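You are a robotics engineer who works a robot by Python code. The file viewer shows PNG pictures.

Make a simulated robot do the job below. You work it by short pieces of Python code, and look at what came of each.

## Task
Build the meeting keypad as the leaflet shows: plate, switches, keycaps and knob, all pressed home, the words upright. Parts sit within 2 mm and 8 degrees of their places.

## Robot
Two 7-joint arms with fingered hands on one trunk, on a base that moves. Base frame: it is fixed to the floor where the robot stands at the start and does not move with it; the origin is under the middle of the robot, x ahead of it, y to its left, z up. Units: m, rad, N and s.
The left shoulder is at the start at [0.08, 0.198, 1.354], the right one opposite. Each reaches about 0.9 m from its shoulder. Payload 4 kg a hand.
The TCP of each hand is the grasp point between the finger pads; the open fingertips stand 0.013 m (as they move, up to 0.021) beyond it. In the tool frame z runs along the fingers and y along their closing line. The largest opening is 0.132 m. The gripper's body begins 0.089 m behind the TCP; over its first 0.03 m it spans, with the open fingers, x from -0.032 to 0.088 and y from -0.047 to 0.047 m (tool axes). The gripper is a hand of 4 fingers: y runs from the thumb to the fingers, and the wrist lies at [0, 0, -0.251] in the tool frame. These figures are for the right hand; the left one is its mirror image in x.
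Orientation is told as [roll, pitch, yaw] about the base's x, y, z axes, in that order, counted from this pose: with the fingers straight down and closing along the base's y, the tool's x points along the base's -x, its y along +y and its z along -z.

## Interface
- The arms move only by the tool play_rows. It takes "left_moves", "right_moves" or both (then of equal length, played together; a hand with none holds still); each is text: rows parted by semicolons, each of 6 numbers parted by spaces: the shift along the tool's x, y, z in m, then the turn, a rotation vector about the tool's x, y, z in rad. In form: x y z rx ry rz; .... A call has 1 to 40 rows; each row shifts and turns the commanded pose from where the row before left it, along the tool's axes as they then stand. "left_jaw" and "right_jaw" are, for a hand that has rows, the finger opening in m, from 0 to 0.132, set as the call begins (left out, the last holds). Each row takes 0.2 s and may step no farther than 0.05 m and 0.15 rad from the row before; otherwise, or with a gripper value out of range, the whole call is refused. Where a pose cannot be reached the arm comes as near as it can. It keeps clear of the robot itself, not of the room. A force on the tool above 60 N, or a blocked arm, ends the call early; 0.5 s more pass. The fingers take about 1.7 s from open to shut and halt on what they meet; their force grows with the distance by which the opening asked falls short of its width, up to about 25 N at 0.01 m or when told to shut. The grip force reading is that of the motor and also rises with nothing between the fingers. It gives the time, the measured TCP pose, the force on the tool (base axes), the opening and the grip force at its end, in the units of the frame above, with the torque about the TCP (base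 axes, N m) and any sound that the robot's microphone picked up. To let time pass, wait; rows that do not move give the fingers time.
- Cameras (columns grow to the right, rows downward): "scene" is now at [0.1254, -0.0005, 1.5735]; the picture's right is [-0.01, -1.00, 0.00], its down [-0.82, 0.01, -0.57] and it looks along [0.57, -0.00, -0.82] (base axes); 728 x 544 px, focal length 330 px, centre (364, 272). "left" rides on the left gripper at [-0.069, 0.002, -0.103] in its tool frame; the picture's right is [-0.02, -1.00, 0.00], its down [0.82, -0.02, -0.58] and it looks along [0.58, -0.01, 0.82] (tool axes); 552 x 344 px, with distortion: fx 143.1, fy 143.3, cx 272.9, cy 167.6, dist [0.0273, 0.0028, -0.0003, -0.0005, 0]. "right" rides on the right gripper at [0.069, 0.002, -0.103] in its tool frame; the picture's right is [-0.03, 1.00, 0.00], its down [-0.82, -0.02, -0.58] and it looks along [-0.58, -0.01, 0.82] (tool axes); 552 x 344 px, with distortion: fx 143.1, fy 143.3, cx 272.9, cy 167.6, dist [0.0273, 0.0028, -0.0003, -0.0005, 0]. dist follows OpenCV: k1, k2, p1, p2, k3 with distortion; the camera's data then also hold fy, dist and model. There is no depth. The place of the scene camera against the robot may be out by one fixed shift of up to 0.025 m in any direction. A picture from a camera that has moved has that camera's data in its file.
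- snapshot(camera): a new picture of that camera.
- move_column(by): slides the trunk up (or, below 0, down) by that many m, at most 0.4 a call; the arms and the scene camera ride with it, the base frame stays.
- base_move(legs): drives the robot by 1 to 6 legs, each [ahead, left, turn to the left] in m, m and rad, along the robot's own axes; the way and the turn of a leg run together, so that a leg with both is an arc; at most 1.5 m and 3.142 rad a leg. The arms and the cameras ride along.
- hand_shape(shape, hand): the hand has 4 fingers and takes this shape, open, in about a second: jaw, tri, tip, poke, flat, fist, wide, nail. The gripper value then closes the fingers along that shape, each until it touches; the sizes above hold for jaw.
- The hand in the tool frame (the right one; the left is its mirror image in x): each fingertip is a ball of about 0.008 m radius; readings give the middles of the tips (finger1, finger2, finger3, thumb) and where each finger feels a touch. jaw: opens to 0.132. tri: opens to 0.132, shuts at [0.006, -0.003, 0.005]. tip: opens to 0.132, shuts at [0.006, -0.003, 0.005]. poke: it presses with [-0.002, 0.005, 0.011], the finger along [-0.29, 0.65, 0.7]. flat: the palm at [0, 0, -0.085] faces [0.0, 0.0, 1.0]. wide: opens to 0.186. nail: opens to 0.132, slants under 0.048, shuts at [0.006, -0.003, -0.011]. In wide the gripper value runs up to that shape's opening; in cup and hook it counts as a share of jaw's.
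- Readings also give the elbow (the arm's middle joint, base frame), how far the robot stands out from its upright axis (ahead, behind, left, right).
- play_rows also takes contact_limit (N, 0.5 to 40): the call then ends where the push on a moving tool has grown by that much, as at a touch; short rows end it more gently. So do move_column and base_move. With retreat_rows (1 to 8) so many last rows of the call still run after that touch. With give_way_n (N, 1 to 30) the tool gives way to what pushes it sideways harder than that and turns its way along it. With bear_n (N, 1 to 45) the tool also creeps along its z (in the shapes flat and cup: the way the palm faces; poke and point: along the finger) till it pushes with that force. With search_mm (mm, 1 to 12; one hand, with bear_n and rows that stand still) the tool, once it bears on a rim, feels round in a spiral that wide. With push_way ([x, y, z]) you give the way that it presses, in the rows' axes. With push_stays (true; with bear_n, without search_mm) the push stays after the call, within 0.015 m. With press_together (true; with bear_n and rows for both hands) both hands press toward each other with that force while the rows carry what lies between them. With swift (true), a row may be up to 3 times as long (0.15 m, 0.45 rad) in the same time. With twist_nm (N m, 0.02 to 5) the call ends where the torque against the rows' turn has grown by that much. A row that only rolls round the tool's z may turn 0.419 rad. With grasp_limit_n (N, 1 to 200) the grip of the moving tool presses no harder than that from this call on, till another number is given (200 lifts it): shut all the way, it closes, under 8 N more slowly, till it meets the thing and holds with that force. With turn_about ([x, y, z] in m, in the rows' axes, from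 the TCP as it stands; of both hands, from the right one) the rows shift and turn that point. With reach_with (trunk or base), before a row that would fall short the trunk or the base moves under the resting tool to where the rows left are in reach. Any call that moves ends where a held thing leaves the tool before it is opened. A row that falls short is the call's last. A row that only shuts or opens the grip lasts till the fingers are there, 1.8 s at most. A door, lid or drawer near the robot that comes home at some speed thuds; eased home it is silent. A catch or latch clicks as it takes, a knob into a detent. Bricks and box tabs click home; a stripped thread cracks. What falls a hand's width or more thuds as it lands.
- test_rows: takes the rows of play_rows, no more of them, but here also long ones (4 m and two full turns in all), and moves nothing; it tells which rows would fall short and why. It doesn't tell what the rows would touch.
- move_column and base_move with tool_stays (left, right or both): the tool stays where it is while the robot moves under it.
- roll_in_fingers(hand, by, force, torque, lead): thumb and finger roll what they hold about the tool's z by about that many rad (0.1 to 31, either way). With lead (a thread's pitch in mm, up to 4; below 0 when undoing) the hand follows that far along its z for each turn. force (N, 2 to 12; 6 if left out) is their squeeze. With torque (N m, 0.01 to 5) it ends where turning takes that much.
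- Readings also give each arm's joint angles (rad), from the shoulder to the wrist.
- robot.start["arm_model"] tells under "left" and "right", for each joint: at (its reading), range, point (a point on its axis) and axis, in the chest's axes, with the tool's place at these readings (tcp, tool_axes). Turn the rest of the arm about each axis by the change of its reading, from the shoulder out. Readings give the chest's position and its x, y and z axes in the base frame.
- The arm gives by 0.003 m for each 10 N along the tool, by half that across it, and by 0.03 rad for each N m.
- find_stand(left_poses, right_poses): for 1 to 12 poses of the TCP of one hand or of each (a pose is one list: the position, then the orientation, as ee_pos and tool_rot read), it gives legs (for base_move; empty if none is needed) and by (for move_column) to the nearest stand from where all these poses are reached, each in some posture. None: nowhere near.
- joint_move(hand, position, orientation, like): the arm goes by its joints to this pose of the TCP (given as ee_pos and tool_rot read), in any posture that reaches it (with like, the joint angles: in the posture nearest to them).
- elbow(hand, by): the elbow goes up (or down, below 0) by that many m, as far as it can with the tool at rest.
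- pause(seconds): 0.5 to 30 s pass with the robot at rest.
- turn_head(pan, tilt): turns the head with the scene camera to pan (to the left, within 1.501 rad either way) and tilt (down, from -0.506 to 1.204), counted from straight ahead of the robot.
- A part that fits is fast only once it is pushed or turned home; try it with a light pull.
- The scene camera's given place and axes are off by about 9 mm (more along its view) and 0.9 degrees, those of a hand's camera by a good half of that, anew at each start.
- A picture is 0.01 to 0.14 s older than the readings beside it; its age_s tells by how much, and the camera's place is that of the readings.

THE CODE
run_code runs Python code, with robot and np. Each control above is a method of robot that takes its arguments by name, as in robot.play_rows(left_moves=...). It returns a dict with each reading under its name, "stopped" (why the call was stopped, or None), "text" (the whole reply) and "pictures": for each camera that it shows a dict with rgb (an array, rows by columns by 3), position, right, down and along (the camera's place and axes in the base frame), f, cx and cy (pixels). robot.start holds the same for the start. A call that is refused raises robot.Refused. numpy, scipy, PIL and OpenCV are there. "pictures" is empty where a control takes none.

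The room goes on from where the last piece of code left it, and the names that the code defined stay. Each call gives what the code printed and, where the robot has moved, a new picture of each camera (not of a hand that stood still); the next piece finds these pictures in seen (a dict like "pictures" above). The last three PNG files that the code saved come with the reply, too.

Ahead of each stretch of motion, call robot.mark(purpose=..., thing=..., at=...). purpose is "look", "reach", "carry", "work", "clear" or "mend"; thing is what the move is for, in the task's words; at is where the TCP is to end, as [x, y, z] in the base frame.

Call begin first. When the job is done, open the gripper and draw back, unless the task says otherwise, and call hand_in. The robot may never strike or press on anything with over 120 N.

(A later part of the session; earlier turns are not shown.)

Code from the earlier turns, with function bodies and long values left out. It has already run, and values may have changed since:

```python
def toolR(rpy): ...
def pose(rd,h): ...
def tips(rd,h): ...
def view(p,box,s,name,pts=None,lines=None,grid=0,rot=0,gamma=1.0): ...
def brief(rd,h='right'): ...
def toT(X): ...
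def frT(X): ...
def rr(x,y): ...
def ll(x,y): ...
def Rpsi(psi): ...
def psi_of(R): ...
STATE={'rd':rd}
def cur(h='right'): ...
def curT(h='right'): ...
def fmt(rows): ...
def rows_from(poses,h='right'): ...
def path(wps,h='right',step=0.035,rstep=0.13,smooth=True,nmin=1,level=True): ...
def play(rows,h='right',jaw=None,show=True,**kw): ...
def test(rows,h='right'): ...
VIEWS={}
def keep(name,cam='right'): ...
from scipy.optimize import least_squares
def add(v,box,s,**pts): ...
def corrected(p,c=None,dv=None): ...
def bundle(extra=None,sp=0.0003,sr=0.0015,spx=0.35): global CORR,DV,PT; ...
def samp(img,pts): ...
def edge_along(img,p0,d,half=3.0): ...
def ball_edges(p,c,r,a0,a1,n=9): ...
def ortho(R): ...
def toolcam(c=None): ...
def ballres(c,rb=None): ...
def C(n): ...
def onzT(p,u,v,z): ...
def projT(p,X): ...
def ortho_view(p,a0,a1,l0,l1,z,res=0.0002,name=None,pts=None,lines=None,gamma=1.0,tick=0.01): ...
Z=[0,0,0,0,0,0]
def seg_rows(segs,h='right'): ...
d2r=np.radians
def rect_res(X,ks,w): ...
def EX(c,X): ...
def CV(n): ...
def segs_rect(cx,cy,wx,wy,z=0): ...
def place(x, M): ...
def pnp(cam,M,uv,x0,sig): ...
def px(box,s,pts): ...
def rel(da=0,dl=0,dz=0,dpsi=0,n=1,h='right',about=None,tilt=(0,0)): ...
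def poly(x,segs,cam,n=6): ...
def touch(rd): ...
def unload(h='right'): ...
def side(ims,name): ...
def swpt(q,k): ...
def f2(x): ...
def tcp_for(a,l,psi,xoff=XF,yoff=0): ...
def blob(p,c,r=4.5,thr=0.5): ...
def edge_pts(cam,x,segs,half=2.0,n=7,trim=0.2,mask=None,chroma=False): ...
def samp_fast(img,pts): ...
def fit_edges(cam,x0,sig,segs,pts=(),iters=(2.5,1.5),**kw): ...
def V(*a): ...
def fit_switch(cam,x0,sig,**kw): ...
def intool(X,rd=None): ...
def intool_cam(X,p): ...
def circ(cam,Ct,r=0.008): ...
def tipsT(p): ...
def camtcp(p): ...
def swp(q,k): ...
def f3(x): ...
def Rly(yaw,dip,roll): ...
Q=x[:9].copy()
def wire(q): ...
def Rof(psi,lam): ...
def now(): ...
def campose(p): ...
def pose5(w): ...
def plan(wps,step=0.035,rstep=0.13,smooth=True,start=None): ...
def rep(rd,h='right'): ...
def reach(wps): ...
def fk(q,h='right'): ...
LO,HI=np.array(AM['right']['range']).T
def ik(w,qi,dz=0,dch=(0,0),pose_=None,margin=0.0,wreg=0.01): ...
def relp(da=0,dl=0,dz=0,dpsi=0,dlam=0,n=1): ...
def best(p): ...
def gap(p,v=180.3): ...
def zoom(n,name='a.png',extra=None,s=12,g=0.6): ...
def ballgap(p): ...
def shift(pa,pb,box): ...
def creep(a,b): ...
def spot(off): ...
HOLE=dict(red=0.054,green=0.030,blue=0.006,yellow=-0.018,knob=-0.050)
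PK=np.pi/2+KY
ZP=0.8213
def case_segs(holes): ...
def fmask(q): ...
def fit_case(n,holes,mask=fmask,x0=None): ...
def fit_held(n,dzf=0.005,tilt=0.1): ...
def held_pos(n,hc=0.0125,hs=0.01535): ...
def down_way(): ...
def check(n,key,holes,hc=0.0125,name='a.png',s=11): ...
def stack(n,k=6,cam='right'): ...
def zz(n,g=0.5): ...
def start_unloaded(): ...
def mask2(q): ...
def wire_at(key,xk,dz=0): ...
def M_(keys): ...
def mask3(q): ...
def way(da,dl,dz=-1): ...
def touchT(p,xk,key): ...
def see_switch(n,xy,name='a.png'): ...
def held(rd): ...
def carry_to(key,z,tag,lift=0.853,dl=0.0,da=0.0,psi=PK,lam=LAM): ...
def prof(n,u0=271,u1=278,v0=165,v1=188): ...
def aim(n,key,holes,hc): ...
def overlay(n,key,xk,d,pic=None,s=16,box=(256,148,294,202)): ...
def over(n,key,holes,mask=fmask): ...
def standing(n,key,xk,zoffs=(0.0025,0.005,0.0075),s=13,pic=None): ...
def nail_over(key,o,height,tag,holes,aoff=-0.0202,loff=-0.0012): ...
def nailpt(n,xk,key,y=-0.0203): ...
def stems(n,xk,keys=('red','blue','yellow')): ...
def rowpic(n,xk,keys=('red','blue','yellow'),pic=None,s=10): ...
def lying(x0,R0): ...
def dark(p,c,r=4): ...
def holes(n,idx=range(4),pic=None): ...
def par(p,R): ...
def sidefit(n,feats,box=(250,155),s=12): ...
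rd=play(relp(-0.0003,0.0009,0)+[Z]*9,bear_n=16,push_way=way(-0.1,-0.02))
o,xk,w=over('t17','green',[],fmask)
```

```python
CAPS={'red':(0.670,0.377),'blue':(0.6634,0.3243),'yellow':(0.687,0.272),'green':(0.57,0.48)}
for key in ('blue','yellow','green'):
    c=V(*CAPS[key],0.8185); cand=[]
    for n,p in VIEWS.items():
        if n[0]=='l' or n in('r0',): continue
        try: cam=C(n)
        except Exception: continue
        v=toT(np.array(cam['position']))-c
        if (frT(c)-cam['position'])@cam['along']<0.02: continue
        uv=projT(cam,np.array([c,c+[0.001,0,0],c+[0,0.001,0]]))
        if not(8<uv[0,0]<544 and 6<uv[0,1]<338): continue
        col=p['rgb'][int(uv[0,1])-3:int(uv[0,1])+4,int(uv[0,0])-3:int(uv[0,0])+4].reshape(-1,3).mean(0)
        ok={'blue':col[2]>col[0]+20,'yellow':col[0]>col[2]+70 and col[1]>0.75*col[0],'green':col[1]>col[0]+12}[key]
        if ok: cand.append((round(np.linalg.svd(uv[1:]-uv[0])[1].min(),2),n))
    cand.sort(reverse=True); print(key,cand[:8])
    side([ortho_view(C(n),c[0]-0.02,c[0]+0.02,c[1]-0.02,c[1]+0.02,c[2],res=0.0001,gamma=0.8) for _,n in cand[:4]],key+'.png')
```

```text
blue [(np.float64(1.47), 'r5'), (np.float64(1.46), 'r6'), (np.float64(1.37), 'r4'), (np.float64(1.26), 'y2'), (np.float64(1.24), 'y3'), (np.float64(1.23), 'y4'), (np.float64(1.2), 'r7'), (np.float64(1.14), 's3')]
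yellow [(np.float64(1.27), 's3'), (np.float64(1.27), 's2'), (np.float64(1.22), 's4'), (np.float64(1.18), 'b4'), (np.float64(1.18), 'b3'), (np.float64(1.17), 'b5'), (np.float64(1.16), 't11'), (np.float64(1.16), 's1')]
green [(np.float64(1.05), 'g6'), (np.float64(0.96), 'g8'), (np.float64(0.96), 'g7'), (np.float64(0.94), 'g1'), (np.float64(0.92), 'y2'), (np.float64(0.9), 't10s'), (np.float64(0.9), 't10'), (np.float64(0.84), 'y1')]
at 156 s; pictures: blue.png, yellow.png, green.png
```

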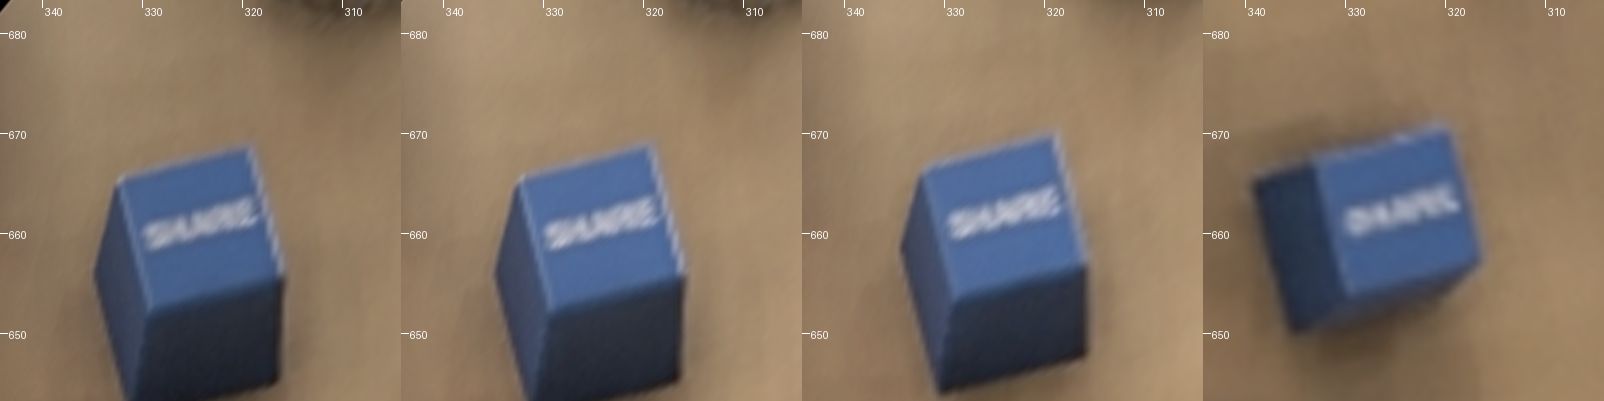

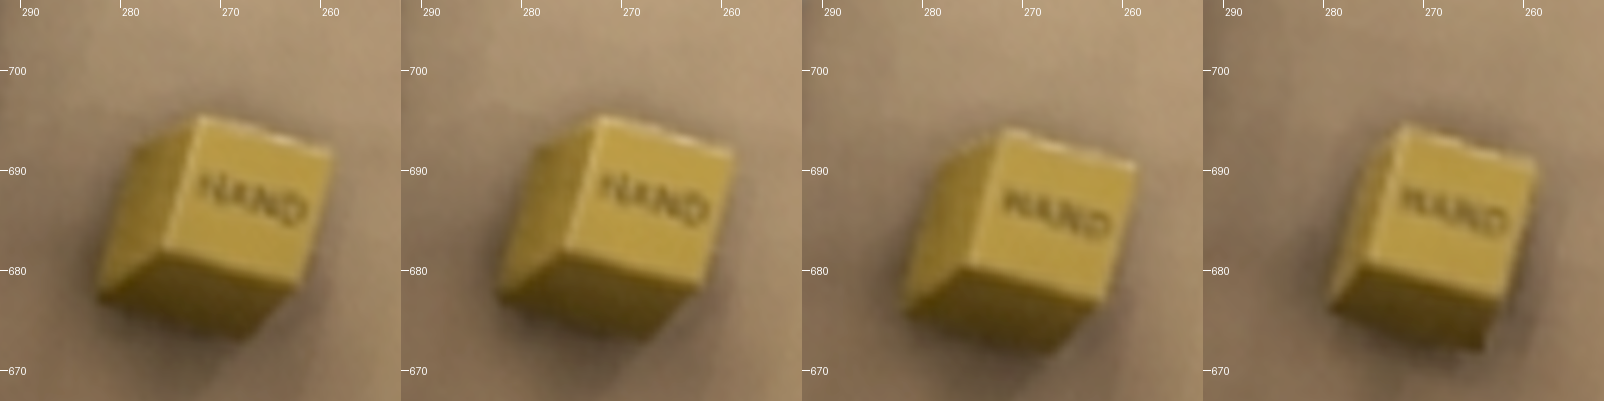

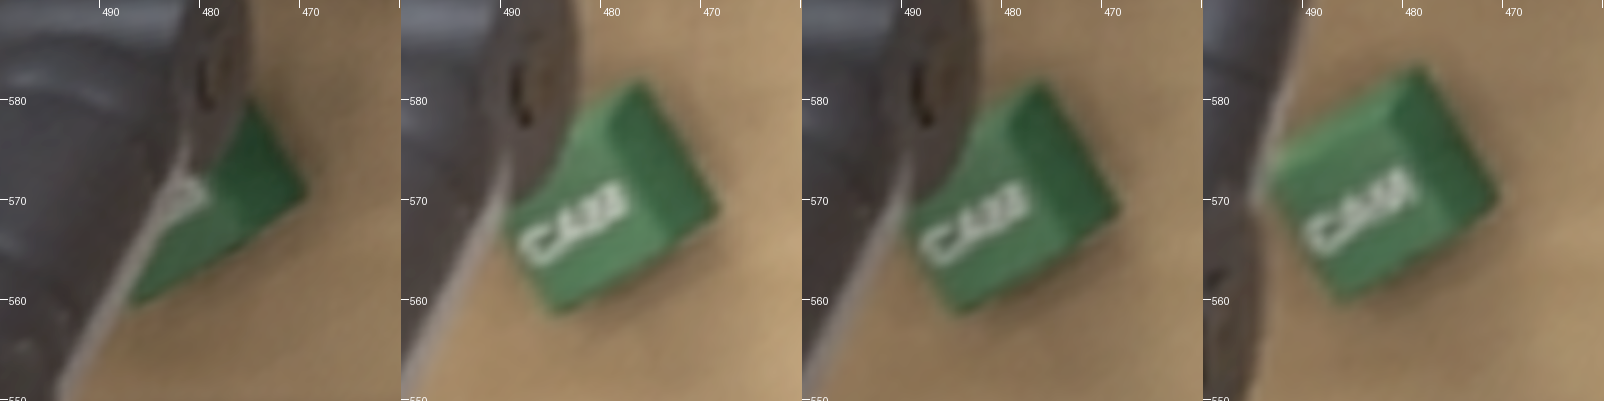

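```python
def opx(n,c,pts,off=0,res=0.0001,half=0.02): return [projT(C(n),V(c[0]+half-y*res,c[1]+half-(x-off)*res,0.8185))[0] for x,y in pts]
cb=CAPS['blue']; cy=CAPS['yellow']
T4=[('t',1,1),('t',1,-1),('t',-1,-1),('t',-1,1)]
obs=[('blue','r5',T4+[('b',1,1),('b',-1,-1)],opx('r5',cb,[(120,180),(252,147),(284,275),(151,311),(95,275),(279,382)])),
('blue','r4',T4+[('b',1,1),('b',-1,-1),('b',-1,1)],opx('r4',cb,[(922,170),(1056,133),(1088,264),(955,300),(900,248),(1086,356),(939,394)],802)),
('blue','y2',T4+[('b',1,1),('b',-1,1)],opx('y2',cb,[(1312,158),(1448,125),(1483,262),(1348,297),(1252,182),(1291,334)],1203)),
('yellow','s3',T4+[('b',1,1),('b',-1,-1),('b',-1,1)],opx('s3',cy,[(198,115),(335,150),(298,287),(163,249),(137,148),(245,342),(96,300)])),
('yellow','b4',T4+[('b',-1,-1),('b',-1,1)],opx('b4',cy,[(1404,124),(1539,162),(1501,298),(1366,260),(1482,352),(1329,309)],1203))]
def capM(k,g):
    w=g[0] if k[0]=='t' else g[1]; return V(k[1]*w,k[2]*w,g[2] if k[0]=='t' else 0)
def f(x):
    g=x[:3]; r=[]
    for i,(key,n,ks,uv) in enumerate(obs):
        c=x[4:7] if key=='blue' else x[7:10]; dv=x[10+3*i:13+3*i]
        X=place(np.r_[c[0],c[1],x[3],c[2],0,0],np.array([capM(k,g) for k in ks]))+dv
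        r+=[(projT(C(n),X)-uv).ravel()/0.4,dv/0.001]
    return np.concatenate(r)
x0=np.r_[0.007,0.008,0.011,0.808,*cb,0.24,*cy,-0.28,np.zeros(15)]
s=least_squares(f,x0,x_scale=np.r_[[1e-3]*6,.03,1e-3,1e-3,.03,[1e-3]*15]); print(np.round(s.x[:10],4),np.degrees(s.x[[6,9]]),np.round(np.sqrt(np.diag(np.linalg.inv(s.jac.T@s.jac)))[:4]*1000,2),np.abs(s.fun).max())
q=np.array(STATE['rd']['right_joint angles'])
def chain(ws,q=q):
    qi=q.copy(); prev=now()
    for w_ in ws:
        for t in np.linspace(0,1,8)[1:]: qi,e=ik(prev+(np.array(w_)-prev)*t,qi,margin=0.0)
        prev=np.array(w_); mar=np.minimum(qi-LO,HI-qi); print(np.round(w_[:3],3),np.round(np.degrees(w_[3:])),'e %.3f'%e,np.round(qi,2),'j%d %.2f'%(mar.argmin()+1,mar.min()))
rs=spot(HOLE['red'])
print('A'); chain([(0.670,0.377,0.8195,d2r(-62),d2r(12)),(*rs,0.843,PK,d2r(12))])
print('A20'); chain([(0.670,0.377,0.8195,d2r(-62),d2r(20)),(*rs,0.843,PK,d2r(20))])
print('B'); chain([(0.670,0.377,0.8195,d2r(118),d2r(25)),(*rs,0.843,d2r(-91.6),d2r(25))])
print('green'); chain([(0.568,0.482,0.8195,d2r(120),d2r(25))])
```

```text
[ 0.007   0.0086  0.01    0.8065  0.6633  0.3237  0.2477  0.6872  0.2662 -0.2657] [ 14.1911 -15.2222] [0.09 0.12 0.17 1.56] 1.6129220559086832
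A
[0.67  0.377 0.82 ] [-62.  12.] e 0.000 [-0.37  0.29  0.21  1.22  2.6   2.16  2.3 ] j5 0.26
[0.613 0.072 0.843] [88. 12.] e 0.000 [ 0.19 -0.37  0.97  1.14  2.21  2.1  -0.92] j5 0.65
A20
[0.67  0.377 0.82 ] [-62.  20.] e 0.000 [-0.29  0.33  0.15  1.21  2.72  2.18  2.23] j5 0.14
[0.613 0.072 0.843] [88. 20.] e 0.000 [ 0.1  -0.44  1.09  1.03  2.12  2.02 -0.78] j3 0.57
B
[0.67  0.377 0.82 ] [118.  25.] e 0.000 [-0.64  0.11  0.67  0.79  2.05  2.   -0.53] j4 0.76
[0.613 0.072 0.843] [-92.  25.] e 0.000 [0.5  0.08 0.29 1.45 2.47 2.63 1.71] j6 0.23
green
[0.568 0.482 0.82 ] [120.  25.] e 0.000 [-0.96  0.11  0.67  0.79  1.98  2.17 -0.37] j6 0.69
at 156 s; pictures: none, as the robot has not moved
```

```python
CT_,CB_,CH_=0.0070,0.0087,0.010; ZT=0.8075
CAPW=segs_rect(0,0,2*CT_,2*CT_,CH_)+segs_rect(0,0,2*CB_,2*CB_,0)
def cap_sil(cam,x):
    P_=toT(np.array(cam['position'])); out=[]
    for t,b in zip(CAPW[:4],CAPW[4:]):
        T_=place(x,np.array(t)); B_=place(x,np.array(b)); nrm=np.cross(B_[1]-B_[0],T_[0]-B_[0]); out.append(b if nrm@(P_-B_[0])>0 else t)
    return out
def textblob(cam,x,dark_=False):
    g=np.arange(-0.006,0.00601,0.0002); A,L_=np.meshgrid(g,g,indexing='ij'); M=np.c_[A.ravel(),L_.ravel(),np.full(A.size,CH_)]
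    M=M[np.abs(M[:,0])<0.004]; uv=projT(cam,place(x,M)); v=samp_fast(cam['rgb'].astype(float),uv); v=-v.mean(1) if dark_ else v.min(1)
    lo=np.percentile(v,35); w_=np.clip(v-lo-0.25*(v.max()-lo),0,None); c=(M[:,:2]*w_[:,None]).sum(0)/w_.sum(); D=M[:,:2]-c; S_=(D.T*w_)@D; e=np.linalg.eigh(S_)[1][:,1]; e*=np.sign(e[1])
    return np.round(c*1000,2),round(np.degrees(np.arctan2(-e[0],e[1])),1)
def see_cap(n,x0,key,pic=None,mask=None,name='a.png',chroma=True):
    cam=dict(C(n)); cam['rgb']=VIEWS[pic or n]['rgb']; wc=par(*campose(VIEWS[n])); x=np.array(x0,float)
    for it in ((4,2.5),(1.8,1.3)):
        x,E,res=fit_edges(cam,x,[.005,.005,.0001,.15,.0005,.0005],cap_sil(cam,x),iters=it,chroma=chroma,n=9,trim=0.12,mask=mask)
    print(n,'cap',x[:3],'yaw %.1f'%np.degrees(x[3]),res,'text',textblob(cam,x,key=='yellow'),'| cap - pinch (mm)',np.round((x[:3]-wc[:3])*1000,2),'psi %.1f'%np.degrees(wc[3]),'z cam/best %.4f %.4f'%(wc[2],best(VIEWS[n])[2]))
    uv=projT(cam,x[:3])[0].astype(int); box=(uv[0]-32,uv[1]-24,uv[0]+32,uv[1]+26)
    if name: side([view(cam,box,13,None,gamma=0.65),view(cam,box,13,None,gamma=0.65,lines=poly(x,CAPW,cam))],name)
    return x,wc
xr,_=see_cap('t1',[0.670,0.377,ZT,d2r(208),0,0],'red',pic='t1s')
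st=start_unloaded(); w=now(); L20=d2r(20); PR=xr[3]-d2r(270)
wps=[(w[0]+0.002,w[1]+0.03,0.865,w[3]-d2r(12),d2r(22)),(0.645,0.22,0.872,d2r(10),d2r(14)),(xr[0]-0.003,xr[1]-0.02,0.855,PR+d2r(5),d2r(19)),(xr[0],xr[1],0.835,PR,L20)]
reach(wps+[(xr[0],xr[1],0.8185,PR,L20)]); print(np.degrees(PR))
```

```text
t1 cap [0.6702 0.3758 0.8074] yaw 214.2 [0.54, 1.15, 0.46, 0.48] text (array([-0.45,  0.79]), np.float64(2.3)) | cap - pinch (mm) [ 35.65 -71.92 -36.87] psi 107.4 z cam/best 0.8443 0.8461
8 every row is in reach
-55.791529158439005
at 156 s; pictures: scene, a.png
```

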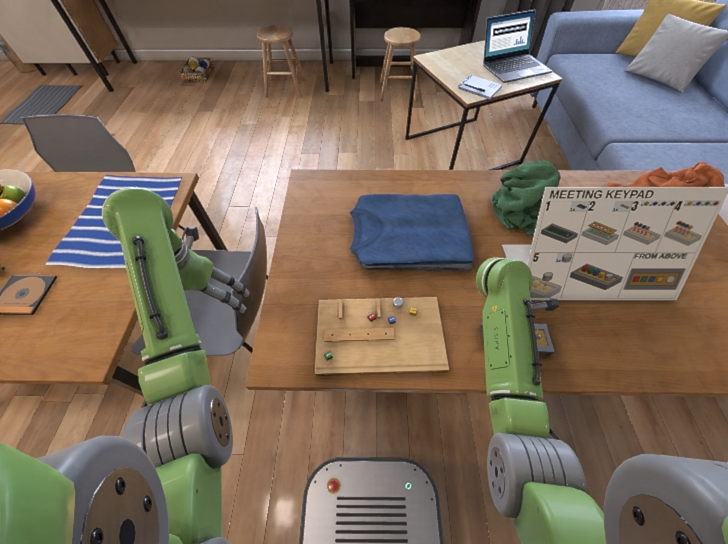

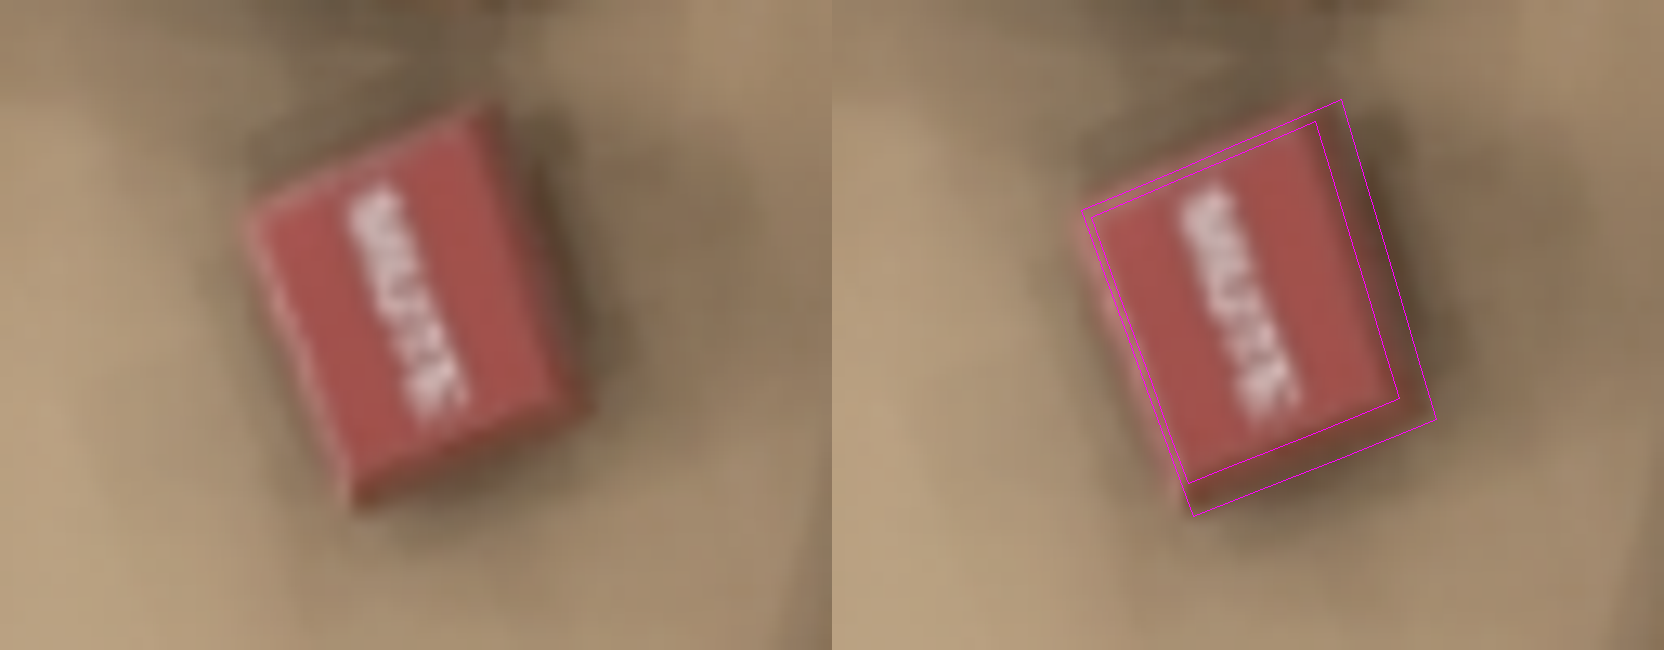

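```python
robot.mark(purpose='reach',thing='red keycap MUTE',at=pose5((xr[0],xr[1],0.819,PR,L20))[0].tolist())
rd=play(plan([(w[0],w[1],0.848,w[3],w[4])],step=0.012,start=st),show=False)
rows=plan(wps,step=0.04,rstep=0.135); print(len(rows),np.abs(np.array(rows)).max(0))
rd=play(rows+[Z],jaw=0.023); keep('c1'); stack('c1',4); print(rd['right_joint angles'])
xr,wc=see_cap('c1',xr,'red',pic='c1s'); holes('c1',pic='c1s');
```

```text
20 [0.0152 0.0194 0.0171 0.0507 0.0326 0.1294]
t 161.7 stop: None | pinch [0.6686 0.3751 0.8371] psi -55.7 lean 19.9 F [0.6 0.2 0.8] w 0.0232 grip 0.0
differences [np.float64(4.85), np.float64(2.61), np.float64(1.96)]
[-0.293, 0.405, 0.037, 1.293, 2.639, 2.307, 2.059]
c1 cap [0.6703 0.3767 0.8074] yaw 215.0 [0.25, 0.78, 0.26, 0.86] text (array([-0.48,  1.2 ]), np.float64(-0.5)) | cap - pinch (mm) [  0.74   1.62 -29.05] psi -55.6 z cam/best 0.8365 0.8368
c1 0 [220.4 173.9] [0.6231 0.3402]
c1 1 [240.9 138.3] [0.6234 0.385 ]
c1 2 [264.4  94.4] [0.6225 0.4316]
c1 3 [291.1  42.6] [0.6212 0.4767]
at 162 s; pictures: scene, right, a.png
```

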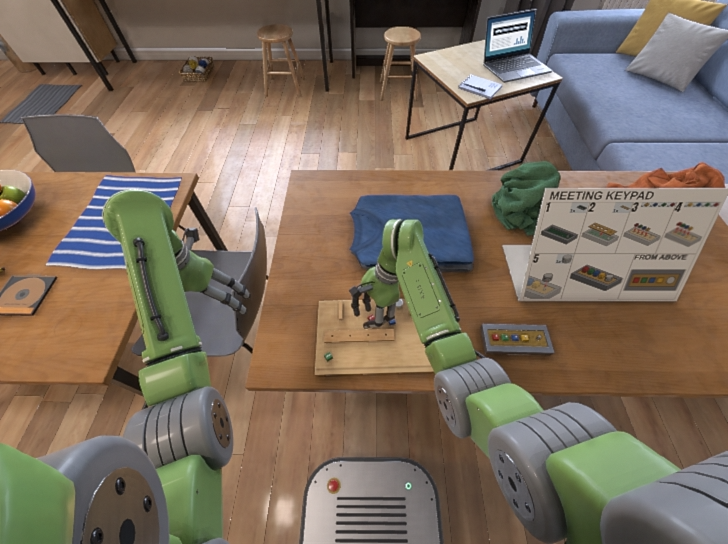

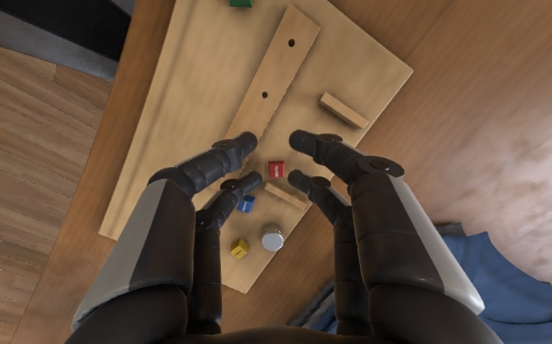

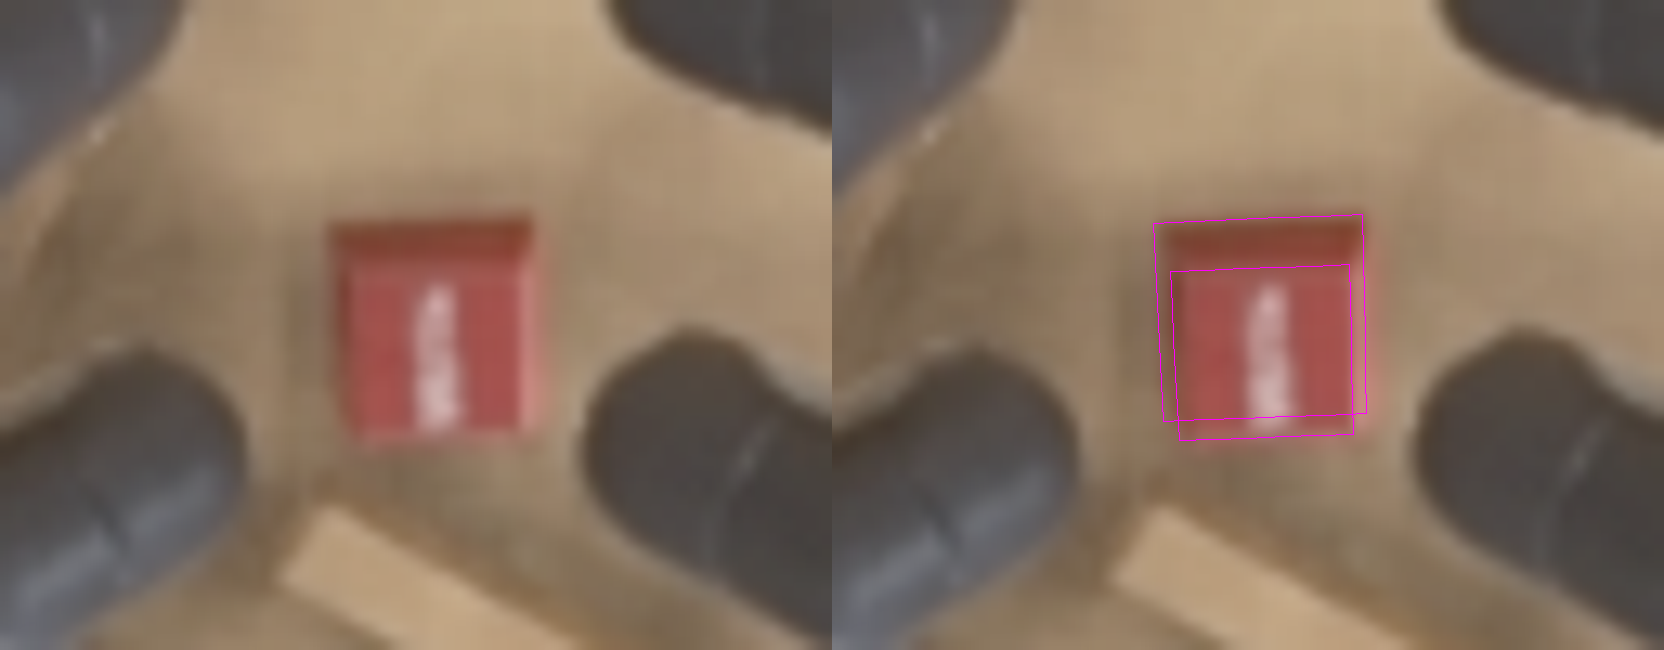

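```python
w=now(); dps=d2r(0.5)
rows=plan([tuple(w+[0.0011,0.0019,-0.008,dps,0]),tuple(w+[0.0011,0.0019,-0.0145,dps,0])],step=0.008,smooth=False)
rd=play(rows,show=False)
rd=play(relp(0,0,-0.0036,n=3)+[Z,Z],contact_limit=2.5); keep('c2'); stack('c2',4); print(rd.get('right_mean force'))
xr,wc=see_cap('c2',xr,'red',pic='c2s'); holes('c2',[2,3],pic='c2s');
```

```text
t 163.9 stop: stopped in row 5 (right hand): the force on the tool changed by as much as was asked; the commanded pose now lies on the row's line, as far along as the tool got | pinch [0.6697 0.3773 0.8187] psi -55.7 lean 19.9 F [-0.2  0.5  1. ] w 0.0231 grip 0.2
    right_touch: [-, [-0.0237, 0.0168, 0.0134], [-0.0226, -0.0177, 0.014], -]
differences [np.float64(5.7), np.float64(4.51), np.float64(2.26)]
[-0.21, 0.39, 1.96]
c2 cap [0.6705 0.3762 0.8074] yaw 214.6 [0.11, 0.48, 0.08, 0.58] text (array([-0.11,  0.74]), np.float64(1.3)) | cap - pinch (mm) [ -0.43   0.02 -11.02] psi -55.7 z cam/best 0.8184 0.8185
c2 2 [260.4  90.3] [0.6226 0.4312]
c2 3 [291.3  28.8] [0.6214 0.4765]
at 164 s; pictures: scene, right, a.png
```

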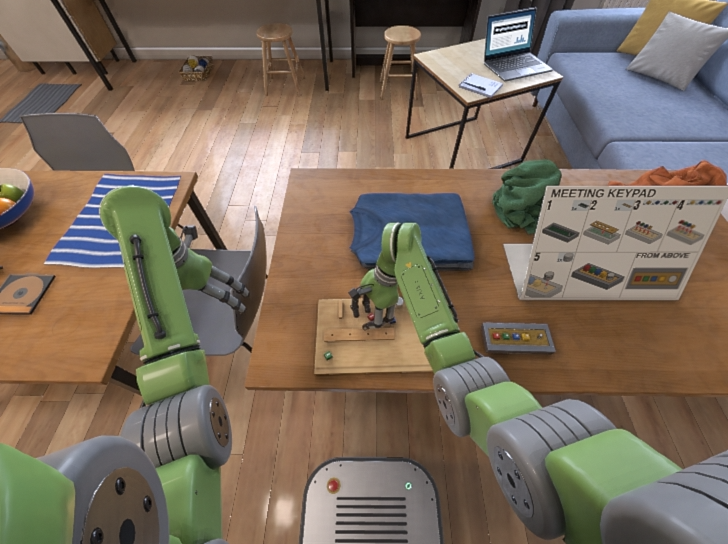

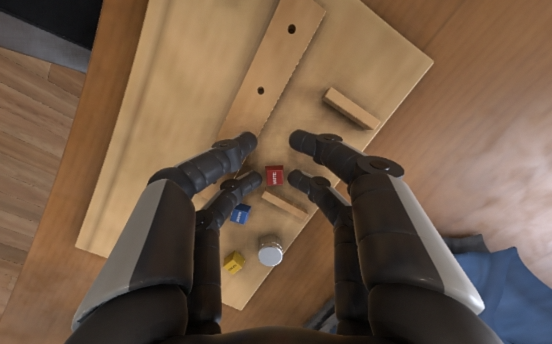

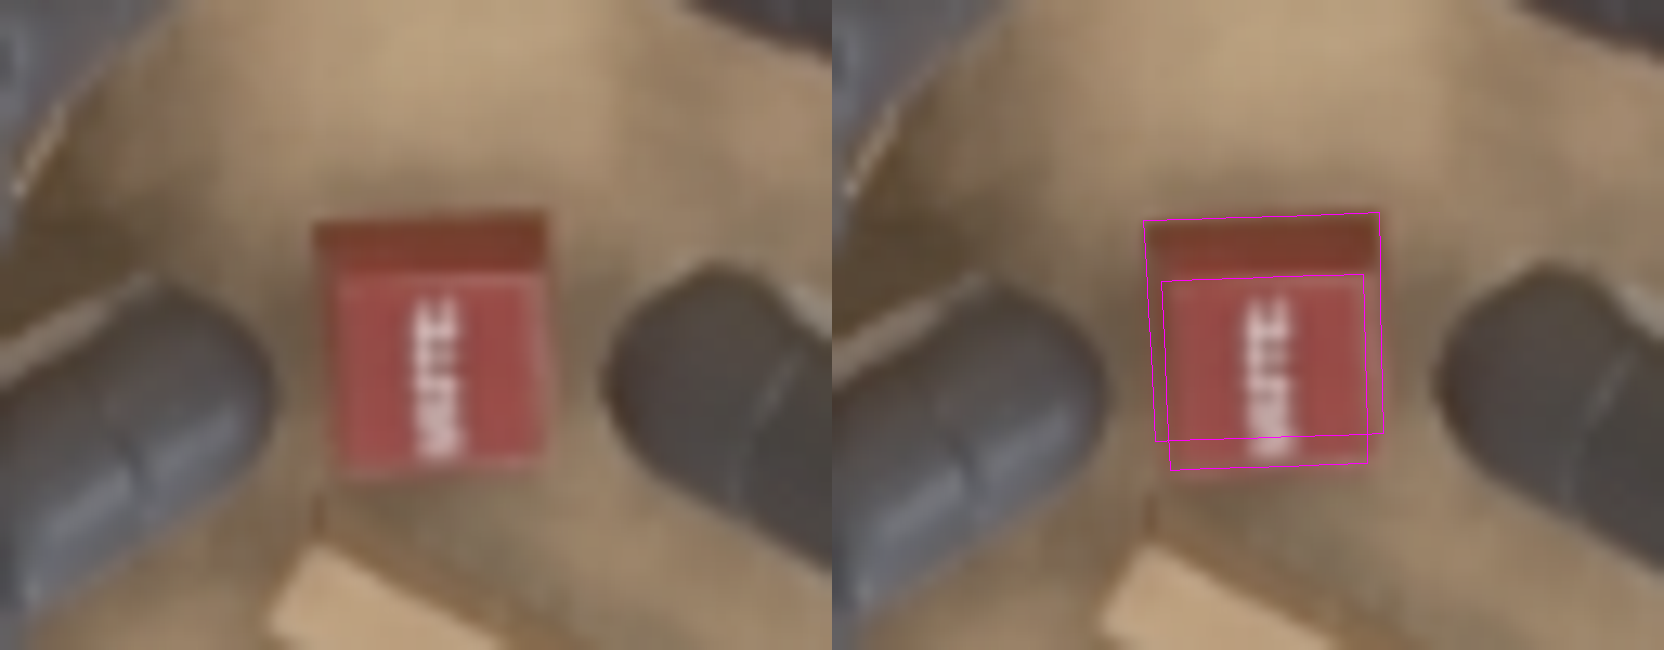

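```python
rd=play(relp(0,0,0.0009)+[Z],jaw=0.0,grasp_limit_n=2.0); keep('c3'); print(rd['right_fingertips'])
if held(rd):
    robot.mark(purpose='carry',thing='red keycap MUTE',at=pose5((*spot(HOLE['red']),0.846,PK,L20))[0].tolist())
    rd=play(relp(0,0,0.005)+[Z]); keep('c4'); print(rd['right_fingertips'])
    side([view(VIEWS[n],(250,155,300,200),12,None,gamma=0.6) for n in ('c2','c3','c4')],'a.png')
```

```text
t 165.4 stop: None | pinch [0.6709 0.3768 0.8191] psi -55.7 lean 19.9 F [0.2 0.5 0.3] w 0.003 grip 2.4
    right_touch: [-, [-0.0184, 0.0065, 0.0059], [-0.0194, -0.0074, 0.0069], -]
[[0.0184, 0.0062, 0.0058], [-0.0175, 0.0143, 0.0052], [-0.018, -0.0131, 0.0061], [0.0176, -0.0078, 0.0045]]
t 166.0 stop: None | pinch [0.6715 0.3782 0.825 ] psi -55.7 lean 19.9 F [-0.2 -0.6  0. ] w 0.0031 grip 1.8
    right_touch: [-, [-0.019, 0.0073, 0.0057], [-0.0189, -0.007, 0.0062], -]
[[0.0184, 0.0062, 0.0058], [-0.0175, 0.0143, 0.0052], [-0.0186, -0.0128, 0.0048], [0.0176, -0.0078, 0.0045]]
at 166 s; pictures: scene, right, a.png
```

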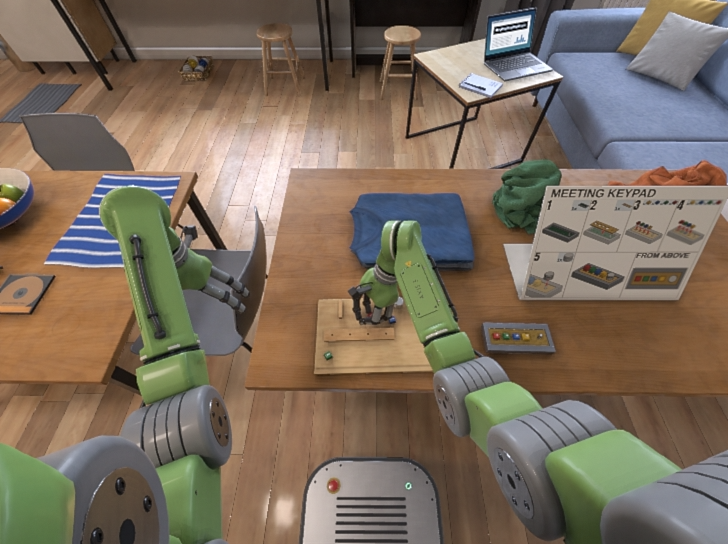

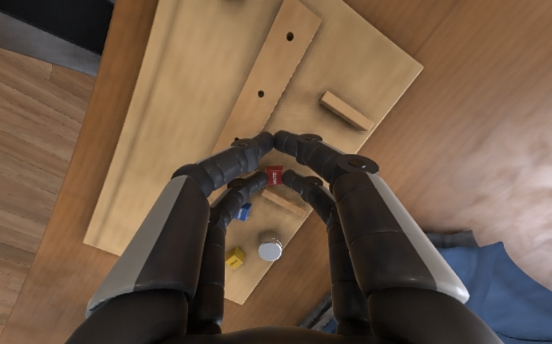

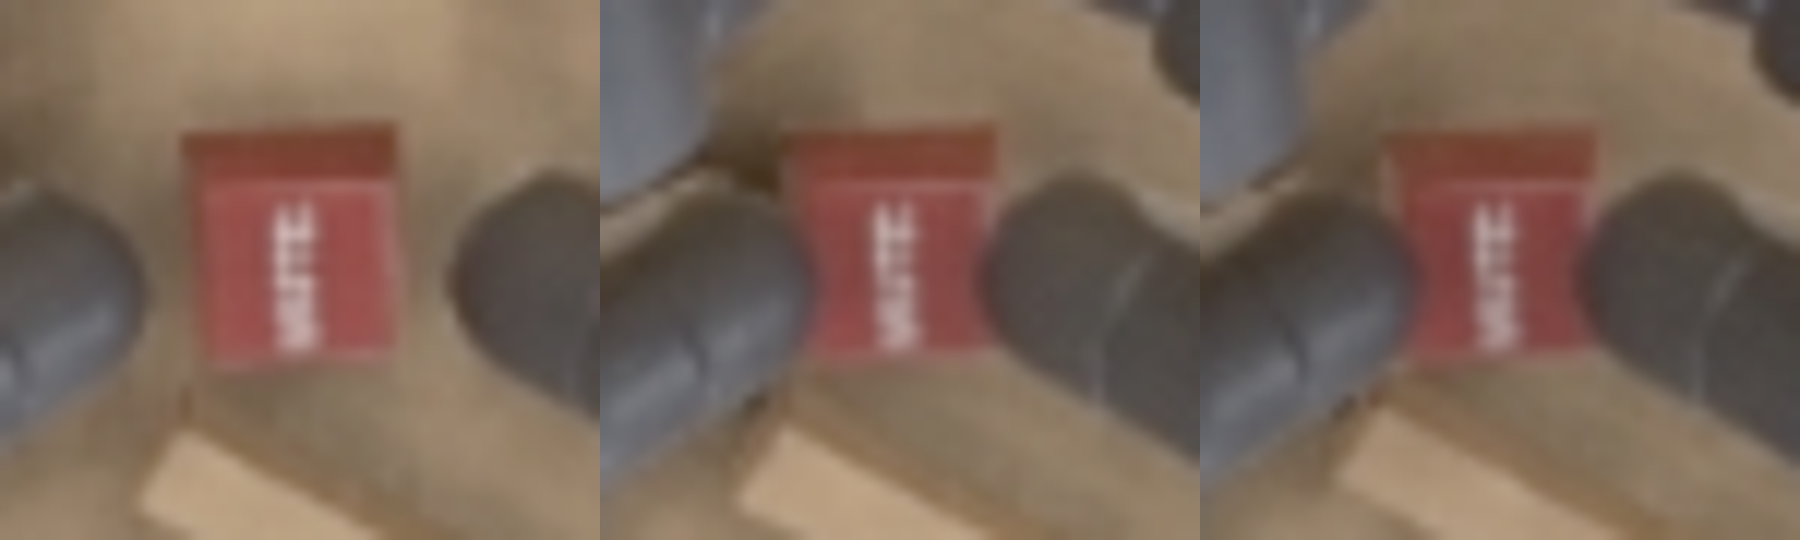

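```python
w=now(); h=spot(HOLE['red']); PC=PK-d2r(0.3)
rows=plan([(w[0],w[1]-0.003,0.843,w[3]+d2r(3),w[4]),(w[0]-0.004,w[1]-0.04,0.858,w[3]+d2r(20),w[4]),(0.635,0.22,0.865,d2r(20),w[4]),(h[0],h[1]+0.025,0.860,PC-d2r(3),w[4]),(h[0],h[1]+0.002,0.852,PC,w[4]),(h[0],h[1],0.8468,PC,w[4])],step=0.028,rstep=0.125)
print(len(rows),np.abs(np.array(rows)).max(0))
rd=play(rows+[Z]); keep('c5'); stack('c5',4)
def cap_aim(n,key,hc=0.0114,pic=None,name='a.png',mask=fmask,holes_=[]):
    o,xk,w=over(n,key,holes_,mask); cam=dict(C(n)); cam['rgb']=VIEWS[pic or n]['rgb']; t=place(xk,V(0,HOLE[key],0))[0]
    x=np.r_[w[0],w[1],w[2]-hc,w[3]-np.pi/2,0,0]
    m=lambda q: not(171<q[1]<184)
    for it in ((3,2.2),(1.6,1.2)):
        x,E,res=fit_edges(cam,x,[.003,.003,.0001,.08,.0005,.0005],cap_sil(cam,x),iters=it,chroma=True,n=13,trim=0.08,mask=m)
    print('   cap foot over hole (mm)',np.round((x[:3]-t)*1000,2),'yaw to case %.1f'%np.degrees(x[3]-xk[3]),res,'text',textblob(cam,x,key=='yellow'),'cap - pinch',np.round((x[:2]-w[:2])*1000,2))
    L=[projT(cam,place(xk,w__+V(0,HOLE[k],-Q[4]))) for k in ('yellow','blue','green','red') for w__ in wire(Q)[3:4]]+poly(xk,segs_rect(0,0,0.0432,0.1412,0.001),cam)
    box=(252,140,298,212)
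    if name: side([view(cam,box,12,None,gamma=0.55),view(cam,box,12,None,gamma=0.55,lines=L),view(cam,box,12,None,gamma=0.55,lines=poly(x,CAPW,cam))],name)
    return x[:3]-t,xk,x
d,xk,xc=cap_aim('c5','red',pic='c5s'); stems('c5',xk,('yellow','blue','green'))
```

```text
22 [0.0176 0.0176 0.0136 0.0425 0.0001 0.1173]
t 171.4 stop: None | pinch [0.6133 0.072  0.8468] psi 88.1 lean 19.7 F [ 0.7  0.7 -0.3] w 0.0028 grip 2.1
    right_touch: [-, [-0.0185, 0.0074, 0.006], [-0.0187, -0.0073, 0.0053], -]
differences [np.float64(2.41), np.float64(2.8), np.float64(4.16)]
c5 pinch over hole (mm) [ 0.63 -1.77 25.55] yaw hand-case -0.3 case [0.6118 0.0181 0.8213] -1.51
   cap foot over hole (mm) [ 0.62 -1.85 14.17] yaw to case -1.4 [-0.27, 0.37, -0.15, 0.35] text (array([0.13, 0.97]), np.float64(3.7)) cap - pinch [-0.01 -0.08]
stems off (mm) {'yellow': array([-0.22,  0.12]), 'blue': array([-0.04, -0.03]), 'green': array([ 0.33, -0.01])}
at 171 s; pictures: scene, right, a.png
```

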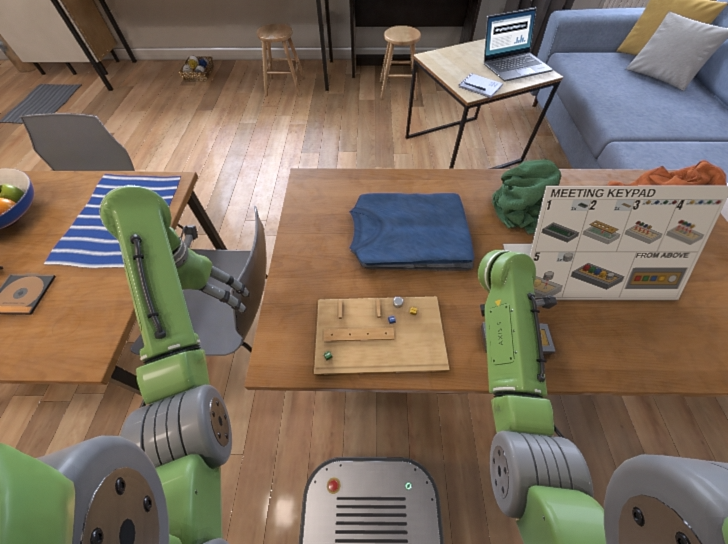

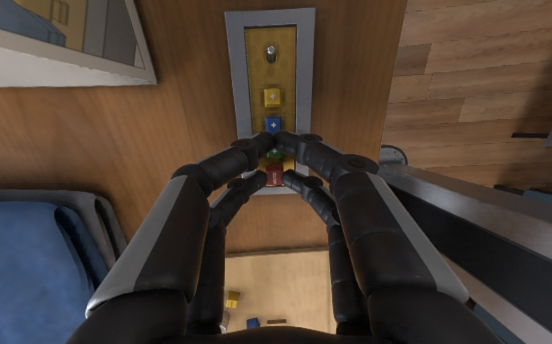

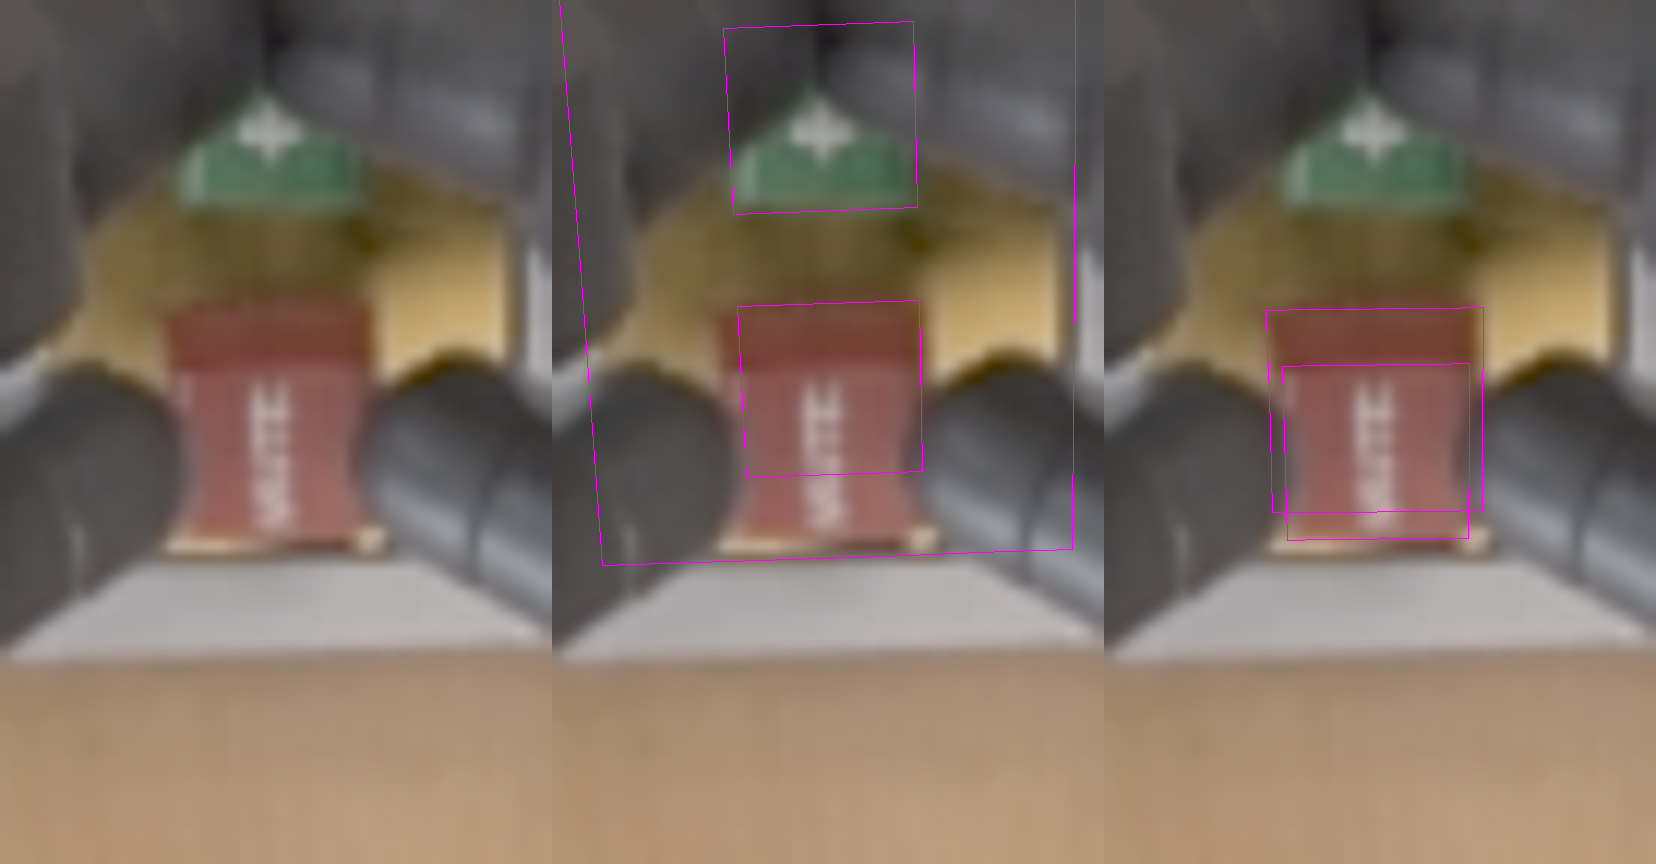

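```python
rd=play(relp(-0.0007,0.00185,-0.0027,dpsi=d2r(0.6),n=2)+[Z]); keep('c6'); stack('c6',4)
d,xk,xc=cap_aim('c6','red',pic='c6s'); stems('c6',xk,('yellow','blue','green'))
```

```text
t 172.1 stop: None | pinch [0.6117 0.0731 0.8442] psi 88.5 lean 19.7 F [ 0.1 -0.2 -0.3] w 0.0028 grip 2.3
    right_touch: [-, [-0.0187, 0.0063, 0.0061], [-0.0191, -0.007, 0.0062], -]
differences [np.float64(1.01), np.float64(2.96), np.float64(2.91)]
c6 pinch over hole (mm) [-1.38  0.16 22.99] yaw hand-case 0.3 case [0.6119 0.0189 0.8221] -1.68
   cap foot over hole (mm) [-1.55  0.7  11.62] yaw to case -0.6 [-0.85, 0.54, -0.39, 0.36] text (array([0.32, 0.62]), np.float64(3.5)) cap - pinch [-0.17  0.54]
stems off (mm) {'yellow': array([-0.21,  0.13]), 'blue': array([-0.09,  0.07]), 'green': array([-0.22,  0.55])}
at 172 s; pictures: scene, a.png
```

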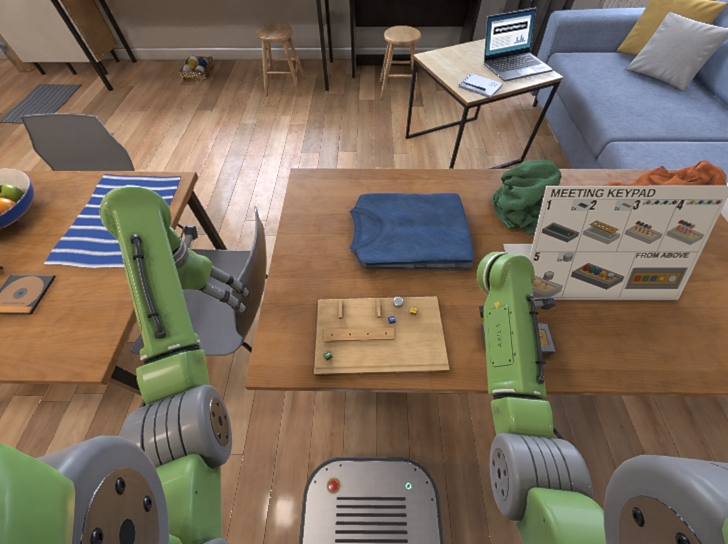

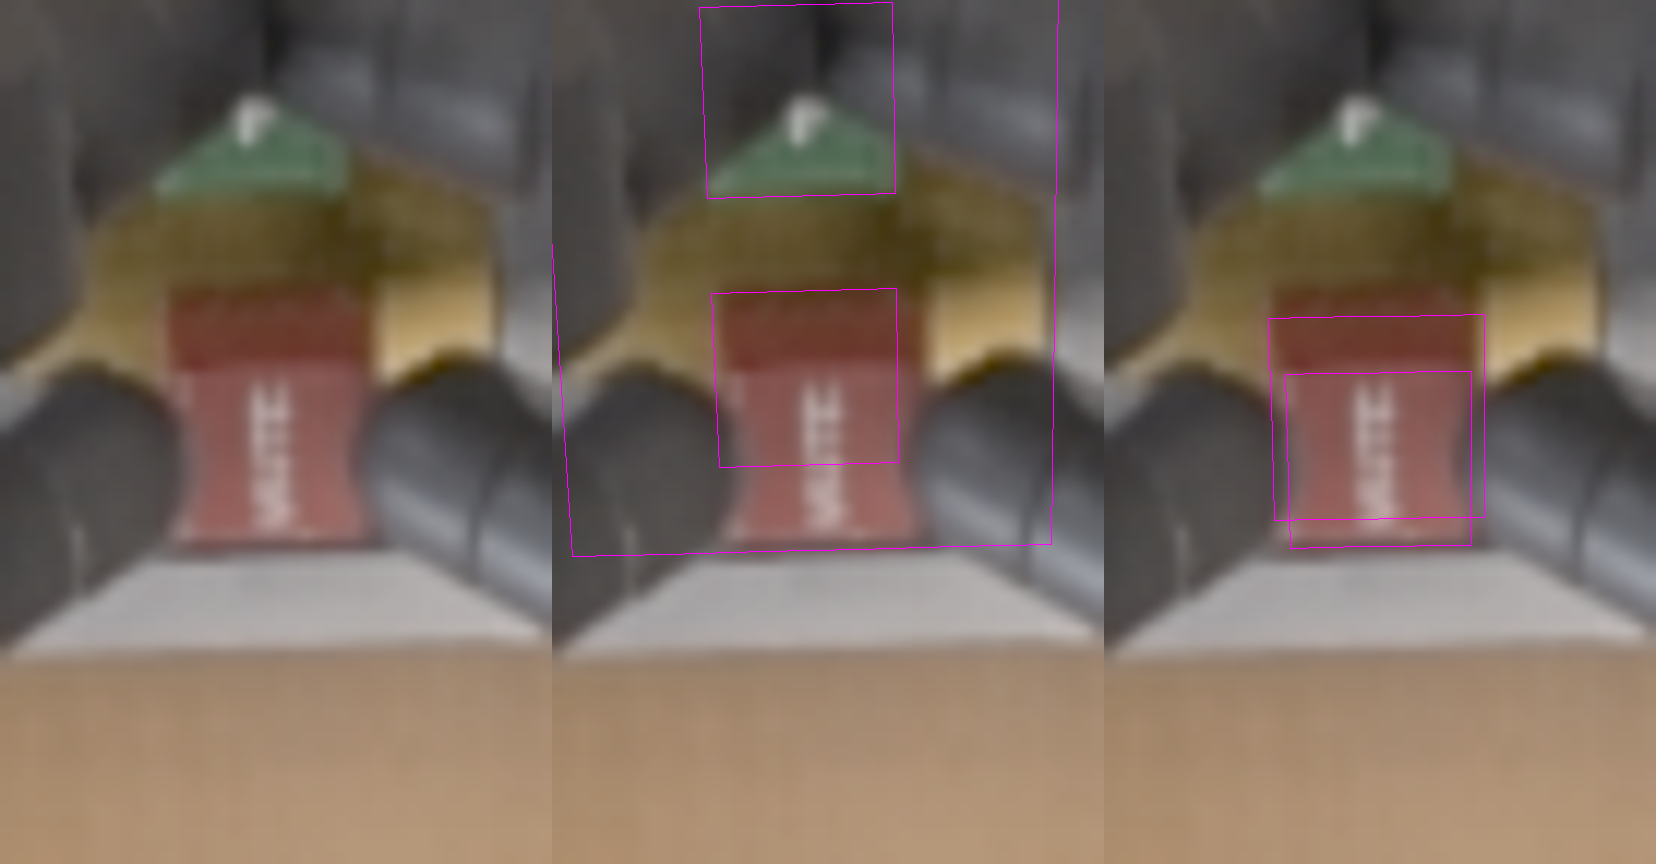

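```python
w=now()
rows=plan([tuple(w+[0.0012,-0.0001,-0.0002,0,0]),tuple(w+[0.0013,-0.0001,-0.0035,0,0])],step=0.0009,smooth=False)
rd=play(rows+[Z,Z],contact_limit=1.5); keep('c7'); stack('c7',4); print(rd.get('right_mean force'))
d,xk,xc=cap_aim('c7','red',pic='c7s'); stems('c7',xk,('yellow','blue'))
```

```text
t 173.7 stop: None | pinch [0.6131 0.0732 0.8399] psi 88.8 lean 19.7 F [ 0.7 -0.1  0.7] w 0.0028 grip 2.1
    right_touch: [-, [-0.0187, 0.0069, 0.0061], [-0.0183, -0.0075, 0.0054], -]
differences [np.float64(1.2), np.float64(3.41), np.float64(1.83)]
[0.05, -0.04, 0.4]
c7 pinch over hole (mm) [-0.05  0.17 19.23] yaw hand-case 0.4 case [0.6101 0.018  0.8211] -1.72
   cap foot over hole (mm) [-0.5  -0.39  7.84] yaw to case 1.7 [-0.08, 0.15, -0.17, 0.31] text (array([0.65, 1.26]), np.float64(1.6)) cap - pinch [-0.45 -0.56]
stems off (mm) {'yellow': array([-0.57,  0.39]), 'blue': array([0.22, 0.24])}
at 174 s; pictures: scene, right, a.png
```

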